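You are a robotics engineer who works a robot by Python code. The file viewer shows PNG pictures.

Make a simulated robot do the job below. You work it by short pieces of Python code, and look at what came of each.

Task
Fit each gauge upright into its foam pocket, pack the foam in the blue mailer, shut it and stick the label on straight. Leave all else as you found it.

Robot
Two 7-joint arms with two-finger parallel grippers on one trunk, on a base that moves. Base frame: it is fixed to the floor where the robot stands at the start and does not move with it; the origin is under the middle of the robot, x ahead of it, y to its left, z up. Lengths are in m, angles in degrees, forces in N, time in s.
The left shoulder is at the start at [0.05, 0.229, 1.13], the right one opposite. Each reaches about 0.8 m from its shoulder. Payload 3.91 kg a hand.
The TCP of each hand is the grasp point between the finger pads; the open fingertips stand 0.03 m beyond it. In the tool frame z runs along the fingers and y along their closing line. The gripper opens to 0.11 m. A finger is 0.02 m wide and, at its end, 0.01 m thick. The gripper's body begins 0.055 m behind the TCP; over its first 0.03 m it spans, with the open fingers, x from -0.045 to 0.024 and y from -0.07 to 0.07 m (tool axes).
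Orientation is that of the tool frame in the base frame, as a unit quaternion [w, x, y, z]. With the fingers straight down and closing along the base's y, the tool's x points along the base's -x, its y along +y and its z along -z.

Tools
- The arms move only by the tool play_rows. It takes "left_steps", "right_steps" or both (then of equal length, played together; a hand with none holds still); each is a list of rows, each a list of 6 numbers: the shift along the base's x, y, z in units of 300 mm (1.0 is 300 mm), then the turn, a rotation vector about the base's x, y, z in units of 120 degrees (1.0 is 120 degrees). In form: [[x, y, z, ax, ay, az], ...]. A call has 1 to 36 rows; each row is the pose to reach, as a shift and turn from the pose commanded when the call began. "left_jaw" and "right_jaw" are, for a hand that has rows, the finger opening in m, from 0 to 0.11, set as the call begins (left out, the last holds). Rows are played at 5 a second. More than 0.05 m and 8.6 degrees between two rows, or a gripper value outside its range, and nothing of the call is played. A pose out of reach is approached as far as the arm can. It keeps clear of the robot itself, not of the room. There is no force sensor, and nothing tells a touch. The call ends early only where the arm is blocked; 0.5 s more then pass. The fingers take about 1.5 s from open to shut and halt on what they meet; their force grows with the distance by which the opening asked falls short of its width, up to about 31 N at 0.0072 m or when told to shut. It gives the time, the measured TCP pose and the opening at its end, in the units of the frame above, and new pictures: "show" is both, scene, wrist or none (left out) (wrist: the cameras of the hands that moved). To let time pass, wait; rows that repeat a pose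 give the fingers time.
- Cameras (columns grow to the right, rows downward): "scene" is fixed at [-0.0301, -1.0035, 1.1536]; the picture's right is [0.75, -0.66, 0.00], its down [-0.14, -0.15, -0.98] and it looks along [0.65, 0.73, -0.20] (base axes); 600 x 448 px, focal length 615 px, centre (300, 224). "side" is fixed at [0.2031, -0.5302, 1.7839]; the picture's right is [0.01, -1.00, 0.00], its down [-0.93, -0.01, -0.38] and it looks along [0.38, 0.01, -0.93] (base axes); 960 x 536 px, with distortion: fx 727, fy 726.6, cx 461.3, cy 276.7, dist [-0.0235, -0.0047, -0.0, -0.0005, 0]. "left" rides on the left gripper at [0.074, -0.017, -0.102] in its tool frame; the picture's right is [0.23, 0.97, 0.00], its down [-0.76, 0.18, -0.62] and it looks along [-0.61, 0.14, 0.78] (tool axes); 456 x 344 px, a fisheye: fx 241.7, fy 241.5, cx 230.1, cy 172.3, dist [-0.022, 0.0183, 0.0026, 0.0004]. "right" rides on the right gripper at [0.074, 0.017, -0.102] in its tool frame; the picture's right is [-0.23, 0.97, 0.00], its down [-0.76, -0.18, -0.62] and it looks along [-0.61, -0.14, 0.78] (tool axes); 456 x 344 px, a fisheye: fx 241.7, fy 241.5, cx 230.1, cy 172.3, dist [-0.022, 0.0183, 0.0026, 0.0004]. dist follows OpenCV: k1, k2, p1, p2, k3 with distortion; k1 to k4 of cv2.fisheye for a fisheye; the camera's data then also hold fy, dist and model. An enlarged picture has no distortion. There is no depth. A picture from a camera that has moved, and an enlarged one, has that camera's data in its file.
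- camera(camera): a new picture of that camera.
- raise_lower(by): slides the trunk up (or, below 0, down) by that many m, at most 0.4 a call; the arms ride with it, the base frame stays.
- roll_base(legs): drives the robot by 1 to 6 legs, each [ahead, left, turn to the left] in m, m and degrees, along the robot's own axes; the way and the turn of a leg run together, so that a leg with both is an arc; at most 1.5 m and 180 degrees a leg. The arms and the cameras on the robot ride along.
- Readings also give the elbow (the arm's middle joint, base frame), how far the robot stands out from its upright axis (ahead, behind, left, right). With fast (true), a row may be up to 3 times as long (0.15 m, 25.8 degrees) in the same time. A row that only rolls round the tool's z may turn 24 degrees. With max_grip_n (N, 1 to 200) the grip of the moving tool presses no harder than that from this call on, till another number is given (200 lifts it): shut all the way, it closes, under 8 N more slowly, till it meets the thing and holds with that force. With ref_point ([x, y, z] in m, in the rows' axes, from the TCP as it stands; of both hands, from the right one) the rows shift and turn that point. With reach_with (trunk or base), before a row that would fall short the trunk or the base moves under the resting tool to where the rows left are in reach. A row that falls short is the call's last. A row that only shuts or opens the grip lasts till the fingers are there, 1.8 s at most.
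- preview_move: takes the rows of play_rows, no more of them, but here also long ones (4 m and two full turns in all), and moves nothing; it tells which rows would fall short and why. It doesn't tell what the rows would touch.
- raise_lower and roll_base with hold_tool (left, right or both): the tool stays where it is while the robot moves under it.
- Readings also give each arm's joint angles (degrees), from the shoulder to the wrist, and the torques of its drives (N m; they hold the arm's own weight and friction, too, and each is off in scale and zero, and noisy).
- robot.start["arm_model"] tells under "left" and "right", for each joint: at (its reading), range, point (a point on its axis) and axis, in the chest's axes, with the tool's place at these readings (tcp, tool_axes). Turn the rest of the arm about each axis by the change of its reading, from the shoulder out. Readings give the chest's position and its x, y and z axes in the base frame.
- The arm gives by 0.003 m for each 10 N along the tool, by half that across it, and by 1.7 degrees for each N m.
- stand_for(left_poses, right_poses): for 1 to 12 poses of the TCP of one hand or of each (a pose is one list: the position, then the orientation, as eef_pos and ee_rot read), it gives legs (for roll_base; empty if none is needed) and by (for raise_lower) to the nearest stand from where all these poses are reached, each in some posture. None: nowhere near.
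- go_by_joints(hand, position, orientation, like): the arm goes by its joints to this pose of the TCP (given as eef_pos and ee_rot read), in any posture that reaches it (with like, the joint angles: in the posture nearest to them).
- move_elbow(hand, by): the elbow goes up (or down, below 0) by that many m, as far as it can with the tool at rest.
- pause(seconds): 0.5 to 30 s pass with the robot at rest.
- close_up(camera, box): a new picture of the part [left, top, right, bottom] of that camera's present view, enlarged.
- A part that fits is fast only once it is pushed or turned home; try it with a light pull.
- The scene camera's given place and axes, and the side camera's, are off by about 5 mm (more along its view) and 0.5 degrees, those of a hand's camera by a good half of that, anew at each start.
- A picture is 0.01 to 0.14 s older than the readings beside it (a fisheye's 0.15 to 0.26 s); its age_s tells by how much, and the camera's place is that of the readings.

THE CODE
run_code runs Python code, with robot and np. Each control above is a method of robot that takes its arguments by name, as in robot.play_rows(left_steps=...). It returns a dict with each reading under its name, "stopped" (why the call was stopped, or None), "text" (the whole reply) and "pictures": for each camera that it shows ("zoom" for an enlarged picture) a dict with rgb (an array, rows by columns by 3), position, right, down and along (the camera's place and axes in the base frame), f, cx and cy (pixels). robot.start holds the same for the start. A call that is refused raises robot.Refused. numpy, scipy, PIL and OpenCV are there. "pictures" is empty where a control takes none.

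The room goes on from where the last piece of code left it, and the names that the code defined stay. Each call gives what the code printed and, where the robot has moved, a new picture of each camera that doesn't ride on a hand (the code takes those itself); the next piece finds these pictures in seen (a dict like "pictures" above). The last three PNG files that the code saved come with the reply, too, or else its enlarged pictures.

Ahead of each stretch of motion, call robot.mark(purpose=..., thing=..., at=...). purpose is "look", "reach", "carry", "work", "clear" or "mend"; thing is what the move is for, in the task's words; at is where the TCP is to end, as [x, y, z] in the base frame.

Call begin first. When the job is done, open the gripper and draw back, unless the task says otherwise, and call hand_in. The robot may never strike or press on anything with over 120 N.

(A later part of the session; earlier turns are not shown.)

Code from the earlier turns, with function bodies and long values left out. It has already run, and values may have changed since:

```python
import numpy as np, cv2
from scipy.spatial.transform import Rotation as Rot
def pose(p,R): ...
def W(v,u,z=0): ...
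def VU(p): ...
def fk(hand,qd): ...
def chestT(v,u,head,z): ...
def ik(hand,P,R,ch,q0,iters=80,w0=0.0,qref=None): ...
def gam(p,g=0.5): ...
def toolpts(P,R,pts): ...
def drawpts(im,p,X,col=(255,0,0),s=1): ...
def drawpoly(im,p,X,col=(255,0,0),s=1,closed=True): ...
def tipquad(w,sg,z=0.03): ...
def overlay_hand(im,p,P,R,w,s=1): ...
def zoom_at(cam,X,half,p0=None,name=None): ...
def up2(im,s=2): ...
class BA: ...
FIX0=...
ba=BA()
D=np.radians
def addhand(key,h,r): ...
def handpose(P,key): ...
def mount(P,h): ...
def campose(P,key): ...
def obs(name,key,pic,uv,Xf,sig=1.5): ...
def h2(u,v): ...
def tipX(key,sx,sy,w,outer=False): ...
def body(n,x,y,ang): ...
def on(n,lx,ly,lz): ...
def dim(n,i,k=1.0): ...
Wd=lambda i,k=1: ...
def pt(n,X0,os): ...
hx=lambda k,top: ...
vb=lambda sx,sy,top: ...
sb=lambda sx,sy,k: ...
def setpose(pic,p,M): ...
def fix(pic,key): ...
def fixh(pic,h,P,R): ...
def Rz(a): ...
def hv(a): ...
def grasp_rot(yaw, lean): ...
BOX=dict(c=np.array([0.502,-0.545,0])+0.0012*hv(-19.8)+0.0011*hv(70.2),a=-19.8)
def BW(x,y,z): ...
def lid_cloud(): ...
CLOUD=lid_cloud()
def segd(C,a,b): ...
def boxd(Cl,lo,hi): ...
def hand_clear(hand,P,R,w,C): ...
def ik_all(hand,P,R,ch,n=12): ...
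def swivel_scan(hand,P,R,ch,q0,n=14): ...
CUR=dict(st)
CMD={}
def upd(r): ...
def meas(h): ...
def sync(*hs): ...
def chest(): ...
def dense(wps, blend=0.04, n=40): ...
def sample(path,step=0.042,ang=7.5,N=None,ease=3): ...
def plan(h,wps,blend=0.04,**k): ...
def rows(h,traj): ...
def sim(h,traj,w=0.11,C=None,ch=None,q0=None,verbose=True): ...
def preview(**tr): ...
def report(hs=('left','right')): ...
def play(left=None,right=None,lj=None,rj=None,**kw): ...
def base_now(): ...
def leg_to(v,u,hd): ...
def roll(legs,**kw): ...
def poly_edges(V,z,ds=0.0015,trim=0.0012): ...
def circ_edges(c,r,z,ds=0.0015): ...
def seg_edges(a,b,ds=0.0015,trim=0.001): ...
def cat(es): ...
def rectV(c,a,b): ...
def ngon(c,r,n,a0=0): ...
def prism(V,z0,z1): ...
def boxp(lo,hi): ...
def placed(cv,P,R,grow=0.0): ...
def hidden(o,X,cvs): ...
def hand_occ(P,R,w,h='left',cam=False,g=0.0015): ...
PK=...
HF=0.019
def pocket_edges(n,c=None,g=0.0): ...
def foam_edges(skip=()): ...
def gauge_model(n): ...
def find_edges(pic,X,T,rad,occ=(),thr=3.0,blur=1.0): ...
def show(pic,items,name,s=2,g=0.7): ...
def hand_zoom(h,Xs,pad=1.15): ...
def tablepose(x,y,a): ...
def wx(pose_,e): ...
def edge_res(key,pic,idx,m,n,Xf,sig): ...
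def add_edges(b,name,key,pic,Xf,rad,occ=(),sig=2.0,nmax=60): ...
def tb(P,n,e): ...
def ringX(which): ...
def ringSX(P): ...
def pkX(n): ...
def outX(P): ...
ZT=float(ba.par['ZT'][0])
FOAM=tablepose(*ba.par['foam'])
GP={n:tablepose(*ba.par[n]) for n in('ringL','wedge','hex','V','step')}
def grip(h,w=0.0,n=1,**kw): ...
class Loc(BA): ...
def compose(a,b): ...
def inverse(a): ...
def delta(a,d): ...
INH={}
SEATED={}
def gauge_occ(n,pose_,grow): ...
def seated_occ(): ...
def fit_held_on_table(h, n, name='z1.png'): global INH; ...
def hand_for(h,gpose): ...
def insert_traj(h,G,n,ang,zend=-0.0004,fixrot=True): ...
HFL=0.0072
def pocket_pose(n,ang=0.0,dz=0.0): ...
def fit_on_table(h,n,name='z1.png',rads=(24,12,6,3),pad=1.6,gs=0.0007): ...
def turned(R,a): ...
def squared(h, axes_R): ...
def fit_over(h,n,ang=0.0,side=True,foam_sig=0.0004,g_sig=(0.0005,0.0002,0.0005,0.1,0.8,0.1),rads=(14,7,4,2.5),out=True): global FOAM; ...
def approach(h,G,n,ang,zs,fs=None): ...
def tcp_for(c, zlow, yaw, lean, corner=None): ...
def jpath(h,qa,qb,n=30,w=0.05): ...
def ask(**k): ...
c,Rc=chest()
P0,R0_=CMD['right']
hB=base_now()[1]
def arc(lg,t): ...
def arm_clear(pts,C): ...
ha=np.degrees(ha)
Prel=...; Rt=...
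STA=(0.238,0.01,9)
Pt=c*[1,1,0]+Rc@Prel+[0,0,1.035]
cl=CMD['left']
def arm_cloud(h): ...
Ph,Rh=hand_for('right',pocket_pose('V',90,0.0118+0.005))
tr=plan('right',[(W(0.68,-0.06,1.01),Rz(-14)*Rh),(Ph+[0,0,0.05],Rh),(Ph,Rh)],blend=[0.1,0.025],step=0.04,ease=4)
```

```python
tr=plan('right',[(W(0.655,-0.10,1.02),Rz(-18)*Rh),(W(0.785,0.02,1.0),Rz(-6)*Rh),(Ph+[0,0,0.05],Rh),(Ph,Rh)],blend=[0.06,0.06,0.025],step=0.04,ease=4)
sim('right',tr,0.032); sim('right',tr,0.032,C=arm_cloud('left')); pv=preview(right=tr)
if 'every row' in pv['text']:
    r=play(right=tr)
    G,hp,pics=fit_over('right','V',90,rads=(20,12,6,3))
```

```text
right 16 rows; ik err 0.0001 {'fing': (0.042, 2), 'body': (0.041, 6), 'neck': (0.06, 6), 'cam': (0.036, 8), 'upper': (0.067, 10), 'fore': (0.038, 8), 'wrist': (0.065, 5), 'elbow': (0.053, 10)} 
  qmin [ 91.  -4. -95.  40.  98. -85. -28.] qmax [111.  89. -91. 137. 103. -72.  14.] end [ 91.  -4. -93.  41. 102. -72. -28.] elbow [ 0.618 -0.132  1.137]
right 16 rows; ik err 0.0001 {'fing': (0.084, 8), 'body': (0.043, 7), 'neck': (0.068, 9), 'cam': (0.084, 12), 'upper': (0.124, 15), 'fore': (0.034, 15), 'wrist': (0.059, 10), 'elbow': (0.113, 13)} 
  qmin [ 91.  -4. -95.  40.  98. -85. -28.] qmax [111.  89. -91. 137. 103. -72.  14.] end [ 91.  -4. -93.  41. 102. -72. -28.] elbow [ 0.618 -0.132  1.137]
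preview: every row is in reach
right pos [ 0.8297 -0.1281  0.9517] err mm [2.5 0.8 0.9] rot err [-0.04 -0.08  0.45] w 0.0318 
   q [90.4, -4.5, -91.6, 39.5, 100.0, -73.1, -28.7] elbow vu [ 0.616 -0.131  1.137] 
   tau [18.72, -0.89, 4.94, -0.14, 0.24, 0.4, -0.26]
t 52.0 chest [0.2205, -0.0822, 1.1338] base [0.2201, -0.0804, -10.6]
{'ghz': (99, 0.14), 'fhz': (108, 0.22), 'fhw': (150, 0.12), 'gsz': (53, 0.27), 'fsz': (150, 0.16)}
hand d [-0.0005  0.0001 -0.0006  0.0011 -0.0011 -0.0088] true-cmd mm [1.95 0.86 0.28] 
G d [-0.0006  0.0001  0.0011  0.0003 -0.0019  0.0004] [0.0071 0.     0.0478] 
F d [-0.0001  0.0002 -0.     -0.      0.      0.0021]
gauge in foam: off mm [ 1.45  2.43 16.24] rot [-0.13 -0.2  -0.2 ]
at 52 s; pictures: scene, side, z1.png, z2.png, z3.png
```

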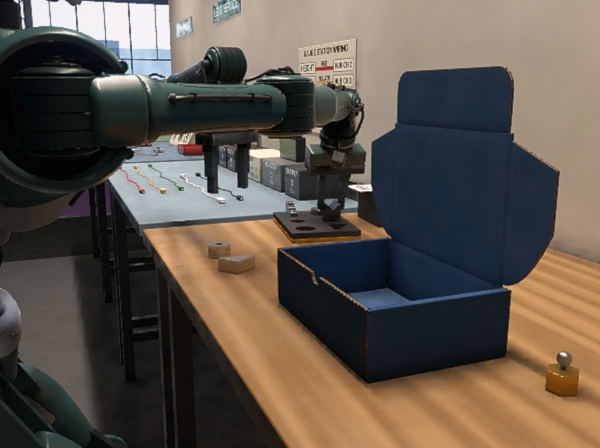

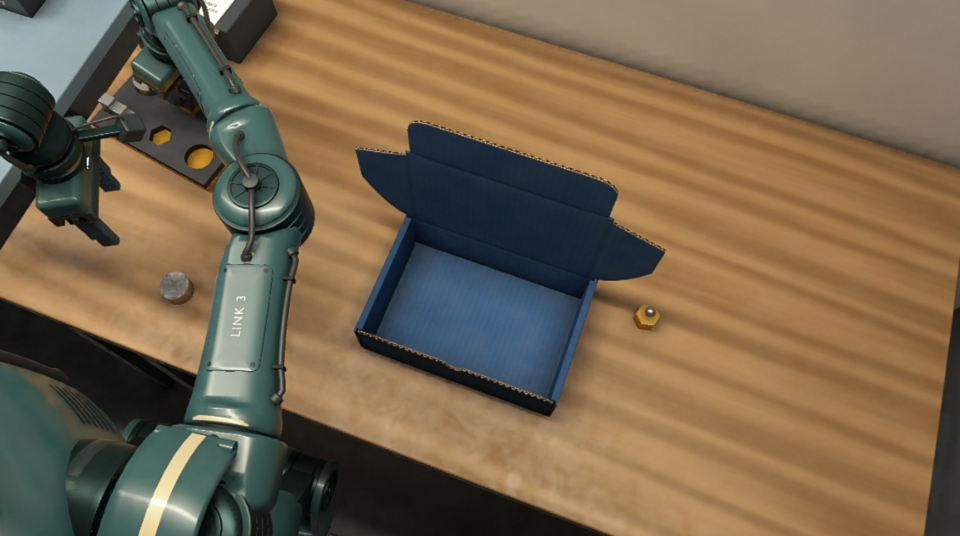

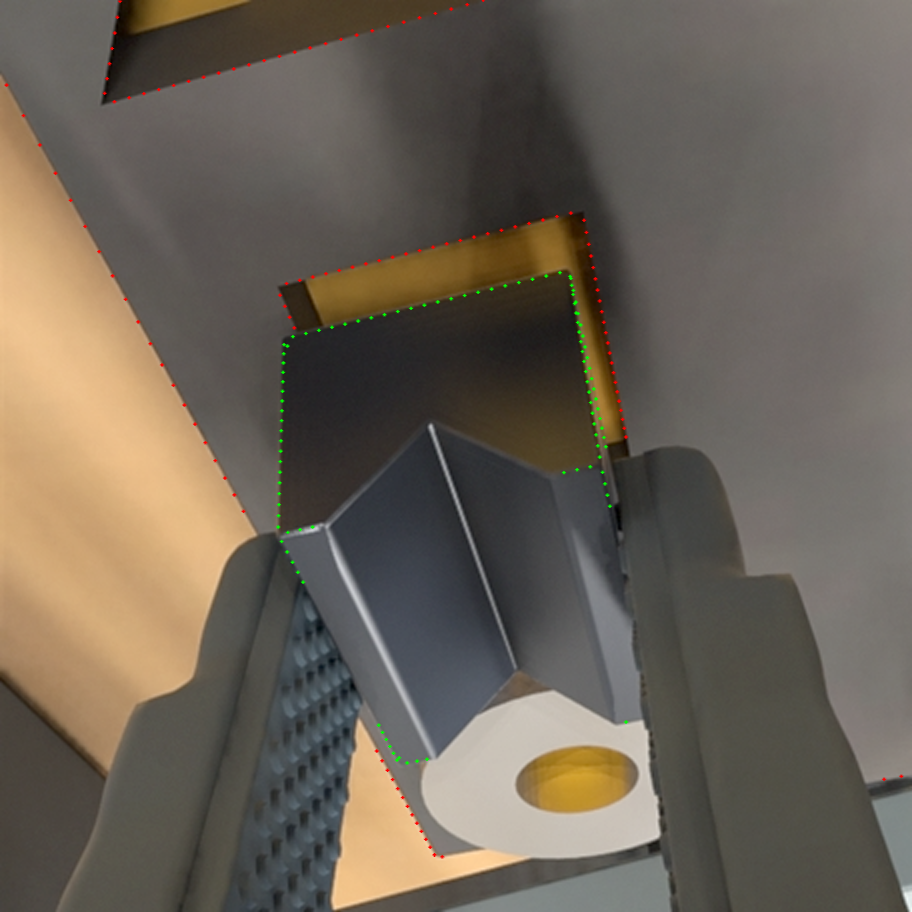

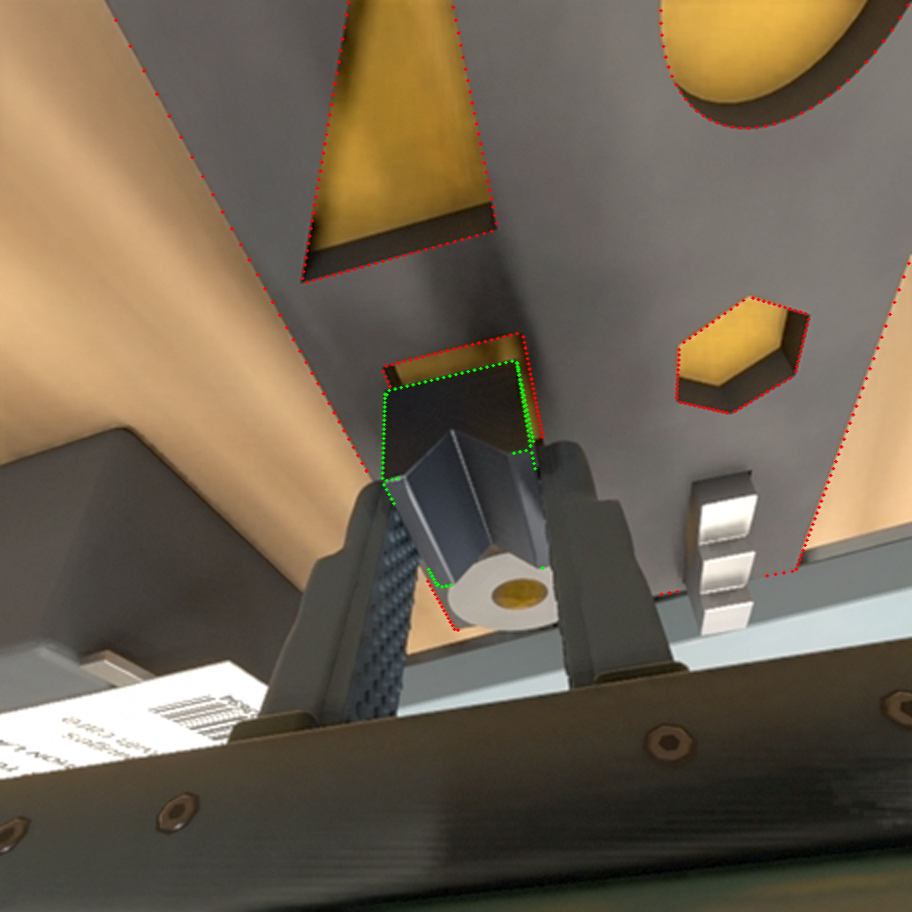

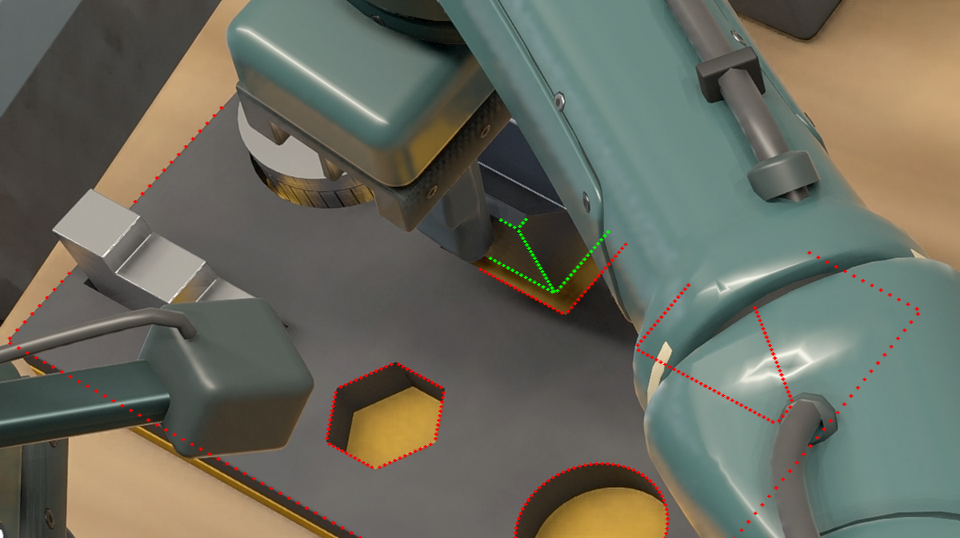

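```python
def seg_prism(a,b,r_):
    z=(b-a)/np.linalg.norm(b-a); x=np.cross(z,[0.3,0.2,0.93]); x/=np.linalg.norm(x); R=Rot.from_matrix(np.c_[x,np.cross(z,x),z])
    return placed(prism(ngon((0,0),r_*1.08,8),-r_*0.8,np.linalg.norm(b-a)+r_*0.8),a,R)
def robot_occ(skip=None):
    c_,Rc_=chest(); out=[]
    for h in ('left','right'):
        pts=fk(h,CUR[h+'_joint angles'])[2]@Rc_.T+c_
        out+=[seg_prism(pts[1],pts[3],0.05),seg_prism(pts[3],pts[5],0.038),seg_prism(pts[3]-[0,0,0.02],pts[3]+[0,0,0.02],0.06)]
        if h!=skip: out+=hand_occ(*meas(h),CUR[h+'_width'],h,cam=True,g=0.003)
    return out
def box_occ(): return [placed(boxp([-0.083,-0.127,ZT],[0.083,0.127,0.955]),BOX['c'],Rz(BOX['a']),0.002),placed(boxp([0.08,-0.18,0.955],[0.084,0.18,1.19]),BOX['c'],Rz(BOX['a']),0.001)]
def fit_over(h,n,ang=0.0,cams=('side','scene'),foam_sig=0.0004,g_sig=(0.0005,0.0002,0.0005,0.1,0.8,0.1),rads=(14,7,4,2.5),out=('hz','side','scene')):
    global FOAM
    L=Loc(); key=L.hand(h); e,_=gauge_model(n); F0=FOAM; G0=INH[h]; w=CUR[h+'_width']
    L.add('G',np.zeros(6),list(g_sig[:3])+list(D(g_sig[3:]))); L.add('F',np.zeros(6),[foam_sig,foam_sig,1e-5,1e-5,1e-5,foam_sig/0.1])
    fe=foam_edges(skip=[k for k in SEATED if k!=n]); pe=pocket_edges(n)
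    gp=lambda P: compose(handpose(P,key),delta(G0,P['G'])); fp=lambda P: delta(F0,P['F'])
    g0=gp(L.P()); below=compose(inverse(F0),g0)[0][2]<HF-0.002
    if below: k_=e[0][:,2]>HF-compose(inverse(F0),g0)[0][2]+0.002; e=(e[0][k_],e[1][k_])
    Xg=lambda P: wx(gp(P),e); Xfo=lambda P: wx(fp(P),fe)
    P=L.P(); near=np.vstack([Xg(P)[0],wx(F0,pe)[0]])
    pics=[(key,hand_zoom(h,near,1.5),'hz'),(key,hand_zoom(h,near,3.2),'hw')]
    for cam in cams: pics.append((cam,hand_zoom(cam,np.vstack([near,wx(F0,cat([pocket_edges('V'),pocket_edges('hex')]))[0]]),1.3),cam))
    ro=robot_occ(h)+box_occ(); so=[c for m,l in SEATED.items() if m!=n for c in gauge_occ(m,compose(FOAM,l),0.002)]
    def occs(P,k): return hand_occ(*handpose(P,key),w,h,cam=(k in FIX0),g=0.001)+so+(ro if k in FIX0 else [])
    for rad in rads:
        P=L.P()
        for k,pic,nm in pics:
            occ=occs(P,k); sc=min(1,max(0.4,pic['f']/np.linalg.norm(pic['position']-F0[0])/5000))
            if nm!='hw': L.edges('g'+nm,k,pic,Xg,max(2,rad*sc),occ+gauge_occ(n,gp(P),-0.0003),3.0 if nm=='hz' else 2.0,150)
            L.edges('f'+nm,k,pic,Xfo,max(2,min(rad*sc,3) if k in FIX0 and foam_sig<0.001 else rad*sc),occ+gauge_occ(n,gp(P),0.001),1.5,150)
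        L.solve()
    P=L.P(); FOAM=fp(P); INH[h]=delta(G0,P['G']); G=gp(P)
    rel=compose(inverse(pocket_pose(n,ang)),G); relF=compose(inverse(FOAM),G)
    print(L.rms()); print('hand d',P['h_'+key],'true-cmd mm',((handpose(P,key)[0]-CMD[h][0])*1000).round(2),'\nG d',P['G'],INH[h][0],'\nF d',P['F'])
    print('gauge in foam: off mm',((relF[0]-[*PK[n],HFL])*1000).round(2),'rot',np.degrees(rel[1].as_rotvec()).round(2))
    i=0
    for k,pic,nm in pics:
        if out and nm in out:
            occ=occs(P,k); i+=1
            show(setpose(pic,*campose(P,k)),[(Xg(P)[0],occ+gauge_occ(n,G,-0.0003),(0,255,0)),(Xfo(P)[0],occ+gauge_occ(n,G,0.0005),(255,0,0))],'z%d.png'%i,1 if k=='side' else 2)
    return G,handpose(P,key),pics
tr=approach('right',G,'V',90,[0.0155,0.0145,0.014],[0.45,0.75,0.75]); print([((p-CMD['right'][0])*1000).round(2).tolist() for p,_ in tr])
r=play(right=tr)
G,hp,pics=fit_over('right','V',90)
```

```text
[[-1.02, -0.6, -0.72], [-1.69, -1.0, -1.72], [-1.69, -1.0, -2.22]]
right pos [ 0.8263 -0.1326  0.9496] err mm [ 0.8 -2.7  1. ] rot err [ 0.05 -0.24  0.3 ] w 0.0318 
   q [90.2, -3.3, -91.6, 41.4, 99.6, -72.7, -28.0] elbow vu [ 0.62  -0.134  1.135] 
   tau [18.83, -0.06, 5.06, 0.17, 0.25, 0.47, -0.23]
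t 52.9 chest [0.2205, -0.0822, 1.1338] base [0.2201, -0.0804, -10.6]
{'ghz': (93, 0.18), 'fhz': (86, 0.22), 'fhw': (150, 0.12), 'fside': (51, 0.52), 'gscene': (115, 0.37), 'fscene': (150, 0.57)}
hand d [ 0.0009  0.0019 -0.0003  0.0012 -0.002  -0.0031] true-cmd mm [ 1.66 -0.82  0.69] 
G d [-0.      0.0001  0.0005  0.0001  0.0007 -0.    ] [0.0071 0.0001 0.0482] 
F d [-0.0003 -0.0001  0.0005 -0.      0.      0.0001]
gauge in foam: off mm [ 1.21 -0.48 13.54] rot [-0.17 -0.19  0.12]
at 53 s; pictures: scene, side, z1.png, z2.png, z3.png
```

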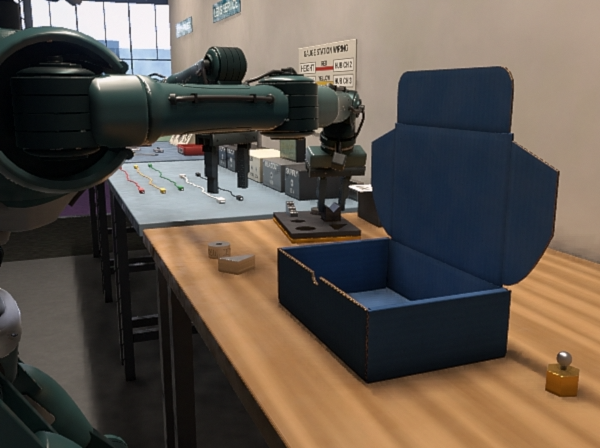

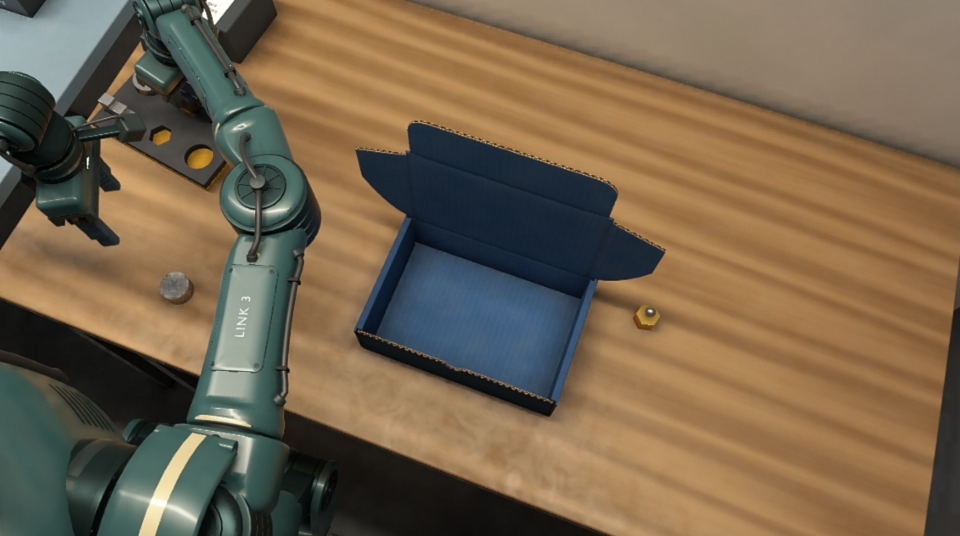

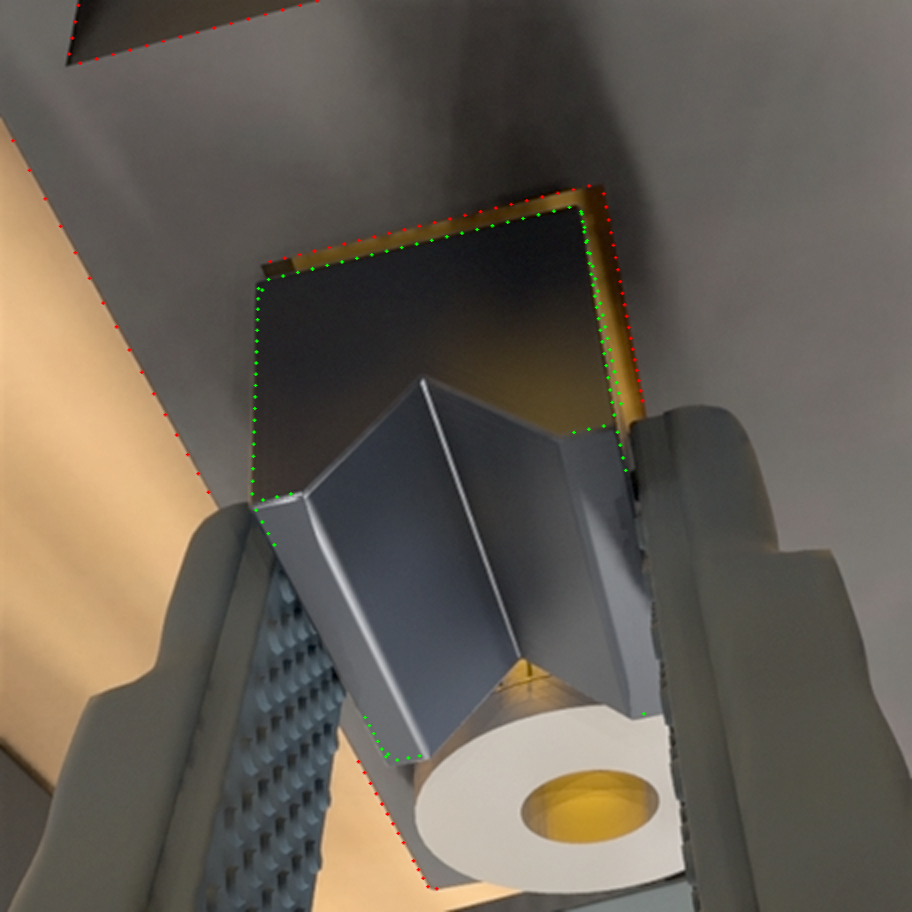

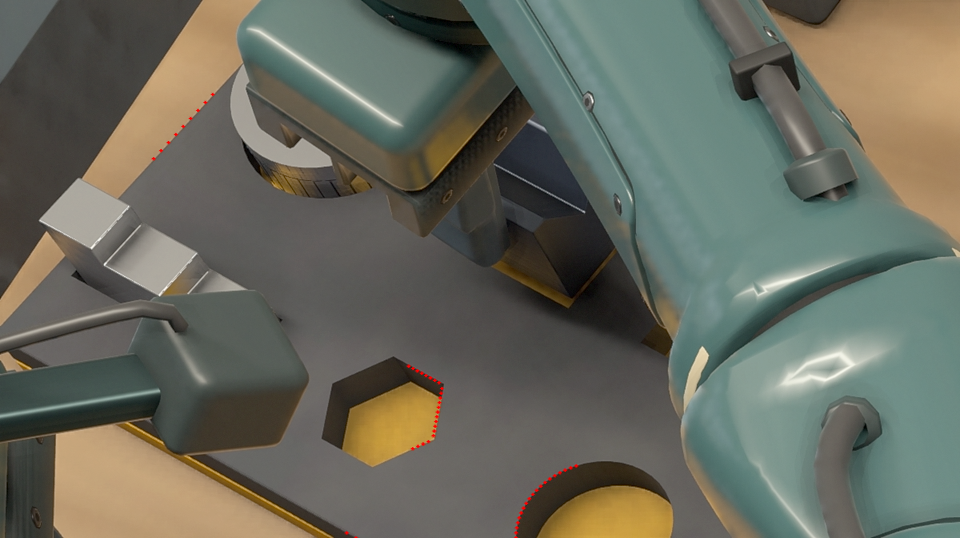

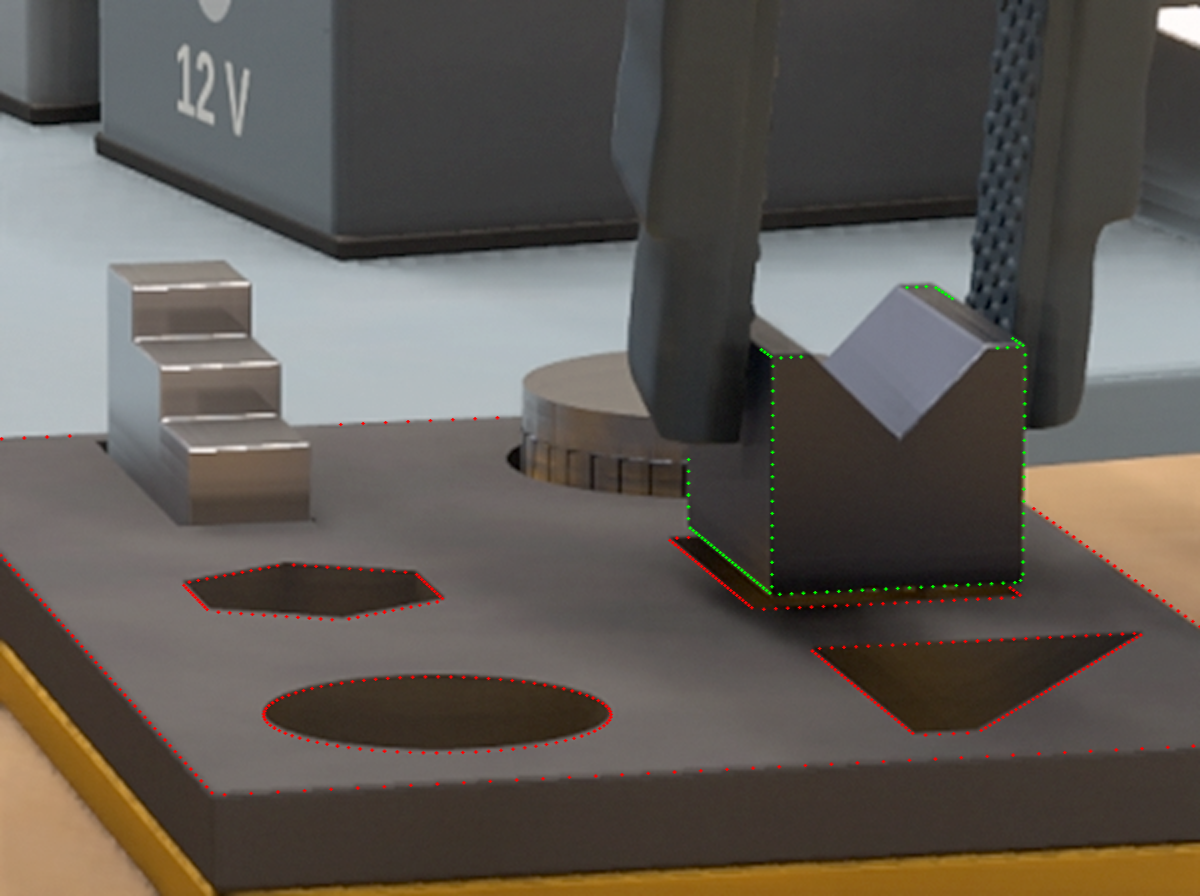

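```python
tr=approach('right',G,'V',90,[0.0133,0.0131],[0.9,0.9]); print([((p-CMD['right'][0])*1000).round(2).tolist() for p,_ in tr])
r=play(right=tr)
G,hp,pics=fit_over('right','V',90,out=('hz','scene'))
```

```text
[[-0.57, 0.98, -0.22], [-0.57, 0.98, -0.42]]
right pos [ 0.8242 -0.1289  0.9477] err mm [-0.8  0.  -0.5] rot err [-0.19 -0.07  0.12] w 0.0318 
   q [90.0, -3.7, -91.6, 41.2, 99.6, -73.1, -27.8] elbow vu [ 0.62  -0.133  1.134] 
   tau [19.52, -0.43, 4.88, 0.19, 0.18, 0.42, -0.18]
t 53.7 chest [0.2205, -0.0824, 1.1338] base [0.2201, -0.0804, -10.6]
{'ghz': (96, 0.18), 'fhz': (46, 0.18), 'fhw': (150, 0.15), 'fside': (49, 0.57), 'gscene': (110, 0.27), 'fscene': (150, 0.58)}
hand d [ 0.0009 -0.0001  0.0005  0.0041  0.      0.0017] true-cmd mm [ 0.1  -0.07  0.03] 
G d [ 0.      0.     -0.0001 -0.0004 -0.0015  0.0002] [0.0071 0.0001 0.0482] 
F d [-0.0001 -0.0001  0.0001 -0.      0.     -0.0005]
gauge in foam: off mm [-1.77 -0.24 12.33] rot [0.22 0.1  0.13]
at 54 s; pictures: scene, side, z1.png, z2.png
```

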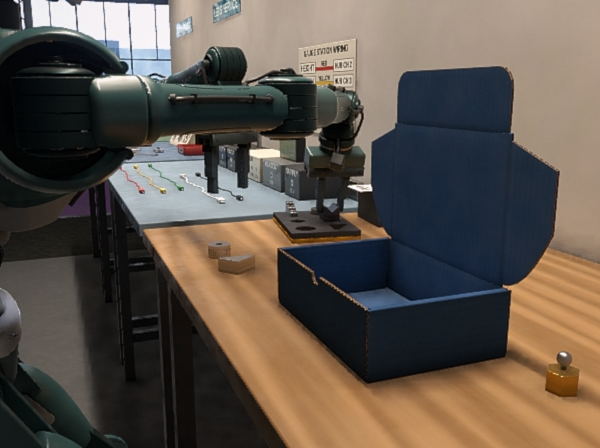

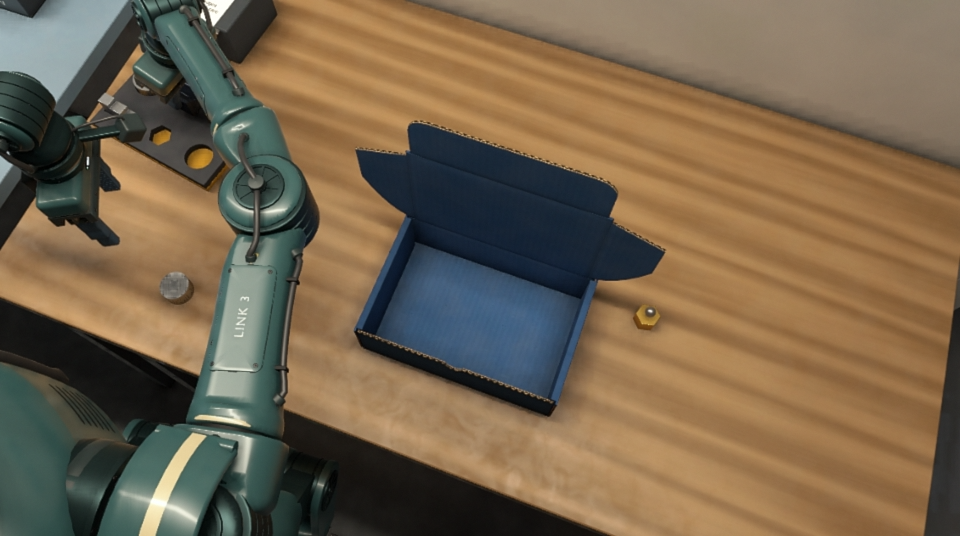

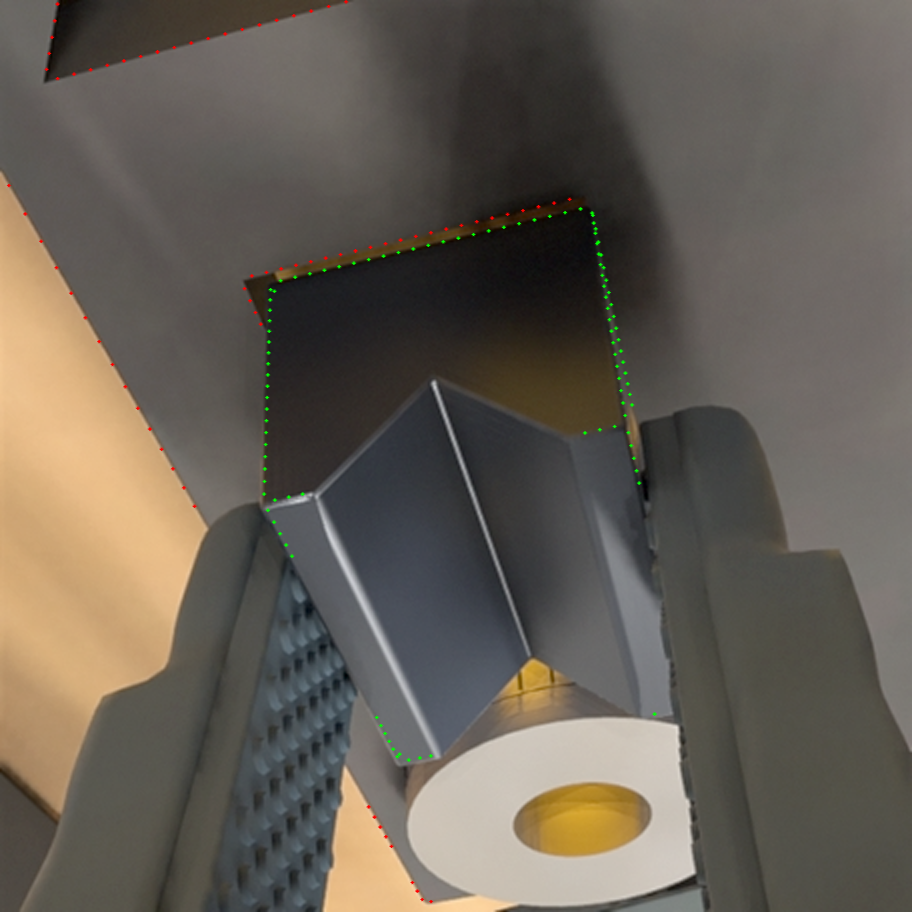

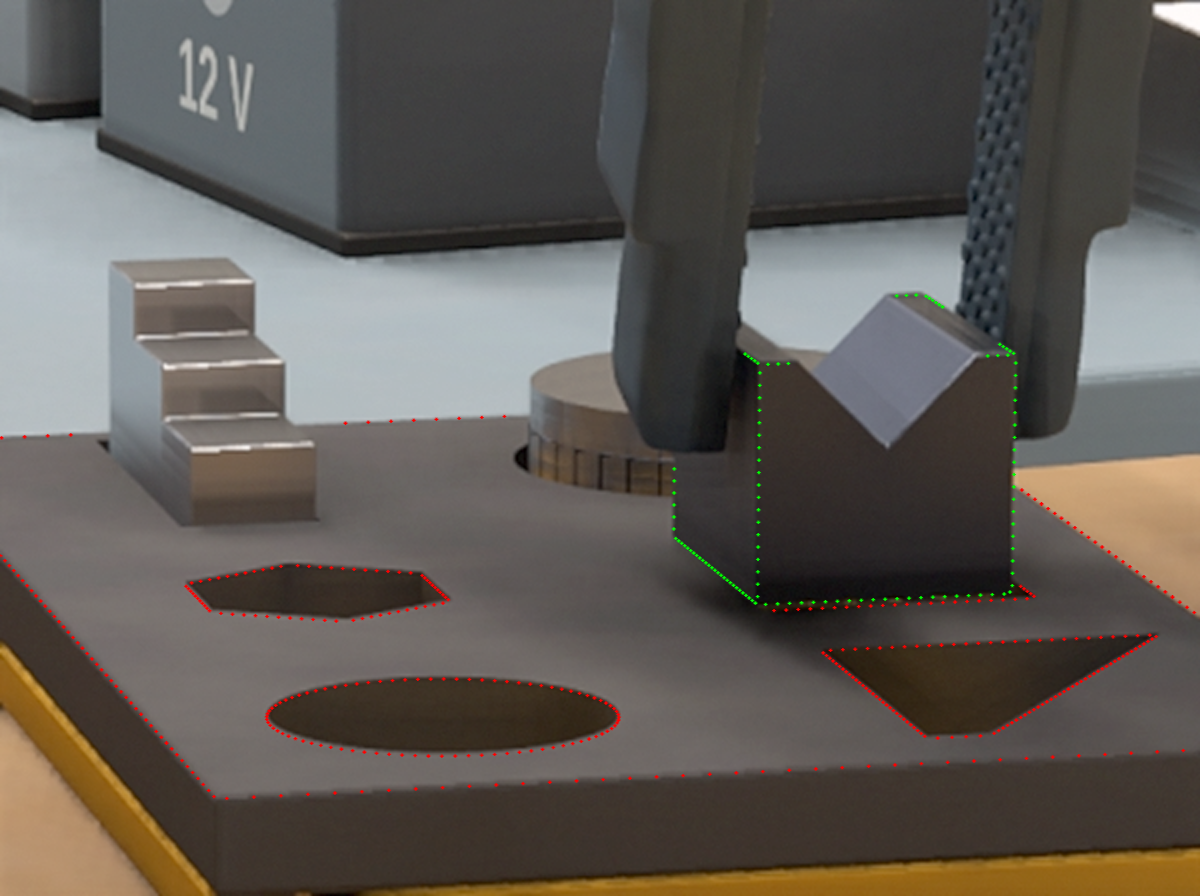

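```python
tr=approach('right',G,'V',90,[0.0120,0.0113,0.0105,0.0092,0.0075],[0.45,0.7,0.8,0.8,0.8]); print([((p-CMD['right'][0])*1000).round(2).tolist() for p,_ in tr])
r=play(right=tr)
G,hp,pics=fit_over('right','V',90,out=('hz','scene'))
```

```text
[[0.65, -0.28, -0.33], [1.01, -0.44, -1.04], [1.15, -0.5, -1.84], [1.15, -0.5, -3.14], [1.15, -0.5, -4.84]]
right pos [ 0.8272 -0.1302  0.9434] err mm [ 1.1 -0.8  0. ] rot err [-0.17  0.12  0.22] w 0.0318 
   q [89.5, -4.1, -91.5, 40.0, 99.4, -72.9, -28.5] elbow vu [ 0.617 -0.132  1.131] 
   tau [18.73, -0.13, 4.73, 0.3, 0.27, 0.45, -0.18]
t 55.0 chest [0.2205, -0.0822, 1.1338] base [0.2201, -0.0804, -10.6]
{'ghz': (54, 0.19), 'fhz': (75, 0.32), 'fhw': (150, 0.1), 'fside': (49, 0.45), 'gscene': (55, 0.25), 'fscene': (150, 0.56)}
hand d [0.0003 0.0005 0.0006 0.0051 0.0006 0.0001] true-cmd mm [ 1.35 -0.24  0.6 ] 
G d [-0.0002 -0.     -0.0001 -0.0002 -0.0023  0.0002] [0.0069 0.0001 0.048 ] 
F d [ 0.     -0.0001  0.     -0.      0.     -0.0009]
gauge in foam: off mm [0.55 0.63 8.22] rot [ 0.29 -0.07  0.08]
at 55 s; pictures: scene, side, z1.png, z2.png
```

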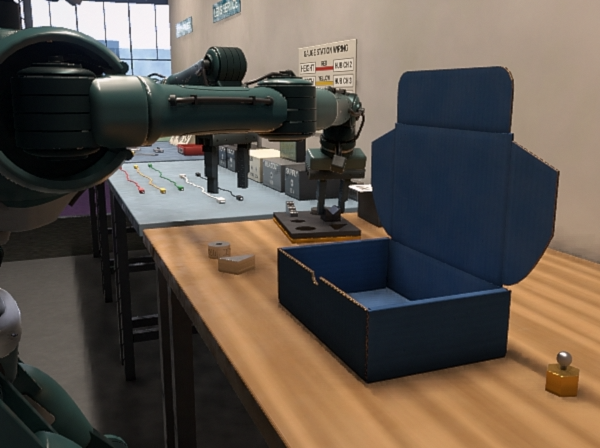

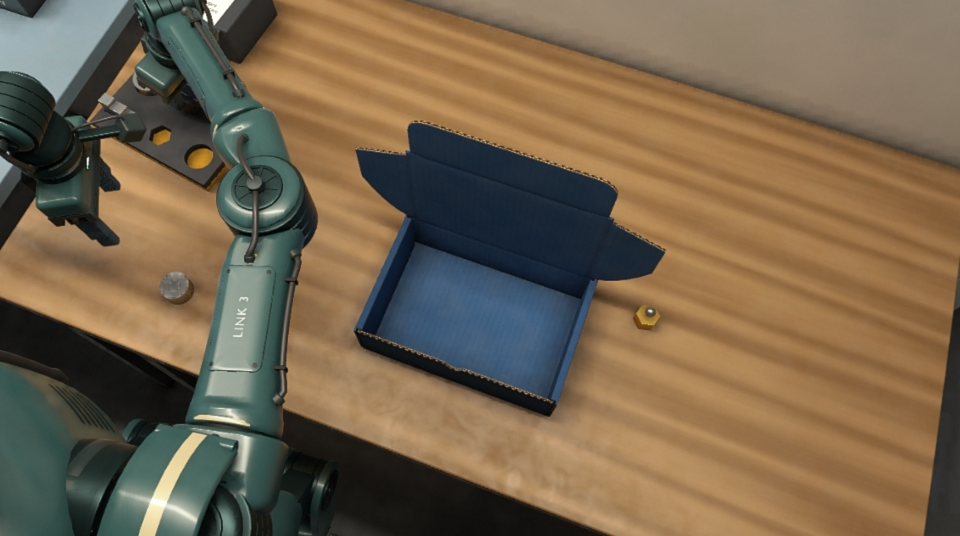

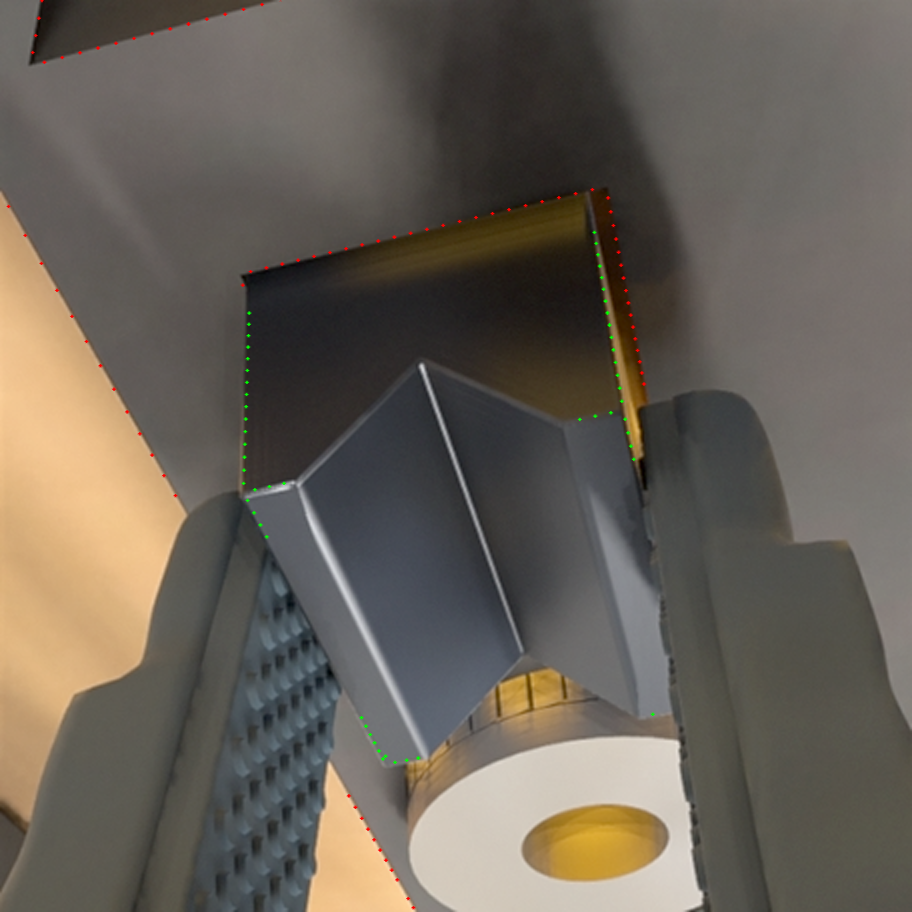

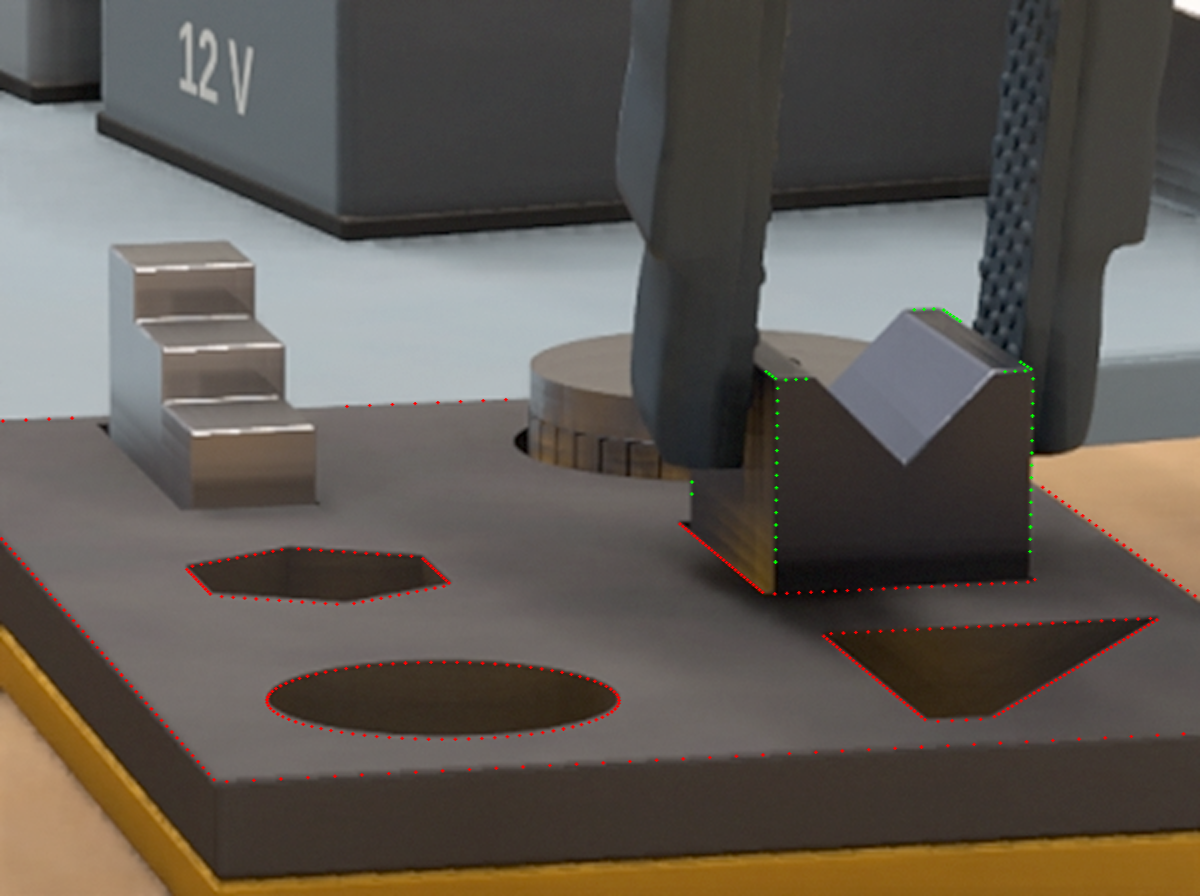

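```python
tr=approach('right',G,'V',90,[0.0055,0.002,-0.0004],[0.4,0.5,0.5]); r=play(right=tr)
G,hp,pics=fit_over('right','V',90,out=())
zoff=compose(inverse(FOAM),G)[0][2]-HFL
if zoff<0.002:
    robot.mark(purpose='clear',thing='V-block gauge',at=(CMD['right'][0]+[0,0,0.06]).tolist())
    r=grip('right',0.042)
    G,hp,pics=fit_over('right','V',90,g_sig=(0.002,0.001,0.002,0.5,1.5,0.5),out=('hz','scene')); SEATED['V']=compose(inverse(FOAM),G)
```

```text
right pos [ 0.8279 -0.1302  0.936 ] err mm [ 2.3 -0.7  1.2] rot err [0.01 0.27 0.37] w 0.0318 
   q [88.7, -4.0, -91.6, 39.9, 99.0, -72.3, -28.8] elbow vu [ 0.622 -0.133  1.129] 
   tau [17.34, -0.22, 4.26, -0.26, 0.02, 0.43, -0.25]
t 55.8 chest [0.2204, -0.0822, 1.1339] base [0.2201, -0.0804, -10.6]
{'ghz': (23, 0.44), 'fhz': (55, 0.34), 'fhw': (150, 0.12), 'fside': (49, 0.31), 'gscene': (35, 0.21), 'fscene': (150, 0.58)}
hand d [-0.002   0.      0.0024  0.0041 -0.0006 -0.0026] true-cmd mm [ 0.23 -0.72  3.6 ] 
G d [-0.0002 -0.0009  0.0022 -0.0005  0.01   -0.0002] [ 0.0067 -0.0008  0.0502] 
F d [ 0.0001 -0.0002  0.     -0.      0.     -0.0014]
gauge in foam: off mm [0.16 0.43 0.58] rot [0.3  0.47 0.14]
right pos [ 0.8272 -0.1311  0.936 ] err mm [ 1.6 -1.6  1.2] rot err [-0.03  0.   -0.03] w 0.0418 
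   q [88.7, -3.8, -91.8, 40.6, 98.6, -71.9, -28.0] elbow vu [ 0.619 -0.131  1.126] 
   tau [17.08, -0.98, 4.3, -0.15, 0.25, 0.18, -0.23]
t 56.4 chest [0.2204, -0.0822, 1.1338] base [0.2201, -0.0804, -10.6]
{'ghz': (89, 0.2), 'fhz': (51, 0.09), 'fhw': (150, 0.15), 'fside': (48, 0.24), 'gscene': (66, 0.13), 'fscene': (150, 0.38)}
hand d [-0.0008  0.0006 -0.0008  0.0007 -0.0037 -0.0037] true-cmd mm [ 0.76 -0.99  0.48] 
G d [ 0.0007  0.0007 -0.0031 -0.0013  0.0055  0.0085] [ 0.0074 -0.0001  0.0472] 
F d [-0.0001 -0.      0.     -0.      0.     -0.0004]
gauge in foam: off mm [ 0.68 -1.09  0.14] rot [ 0.03  0.77 -0.75]
at 56 s; pictures: scene, side, z1.png, z2.png
```

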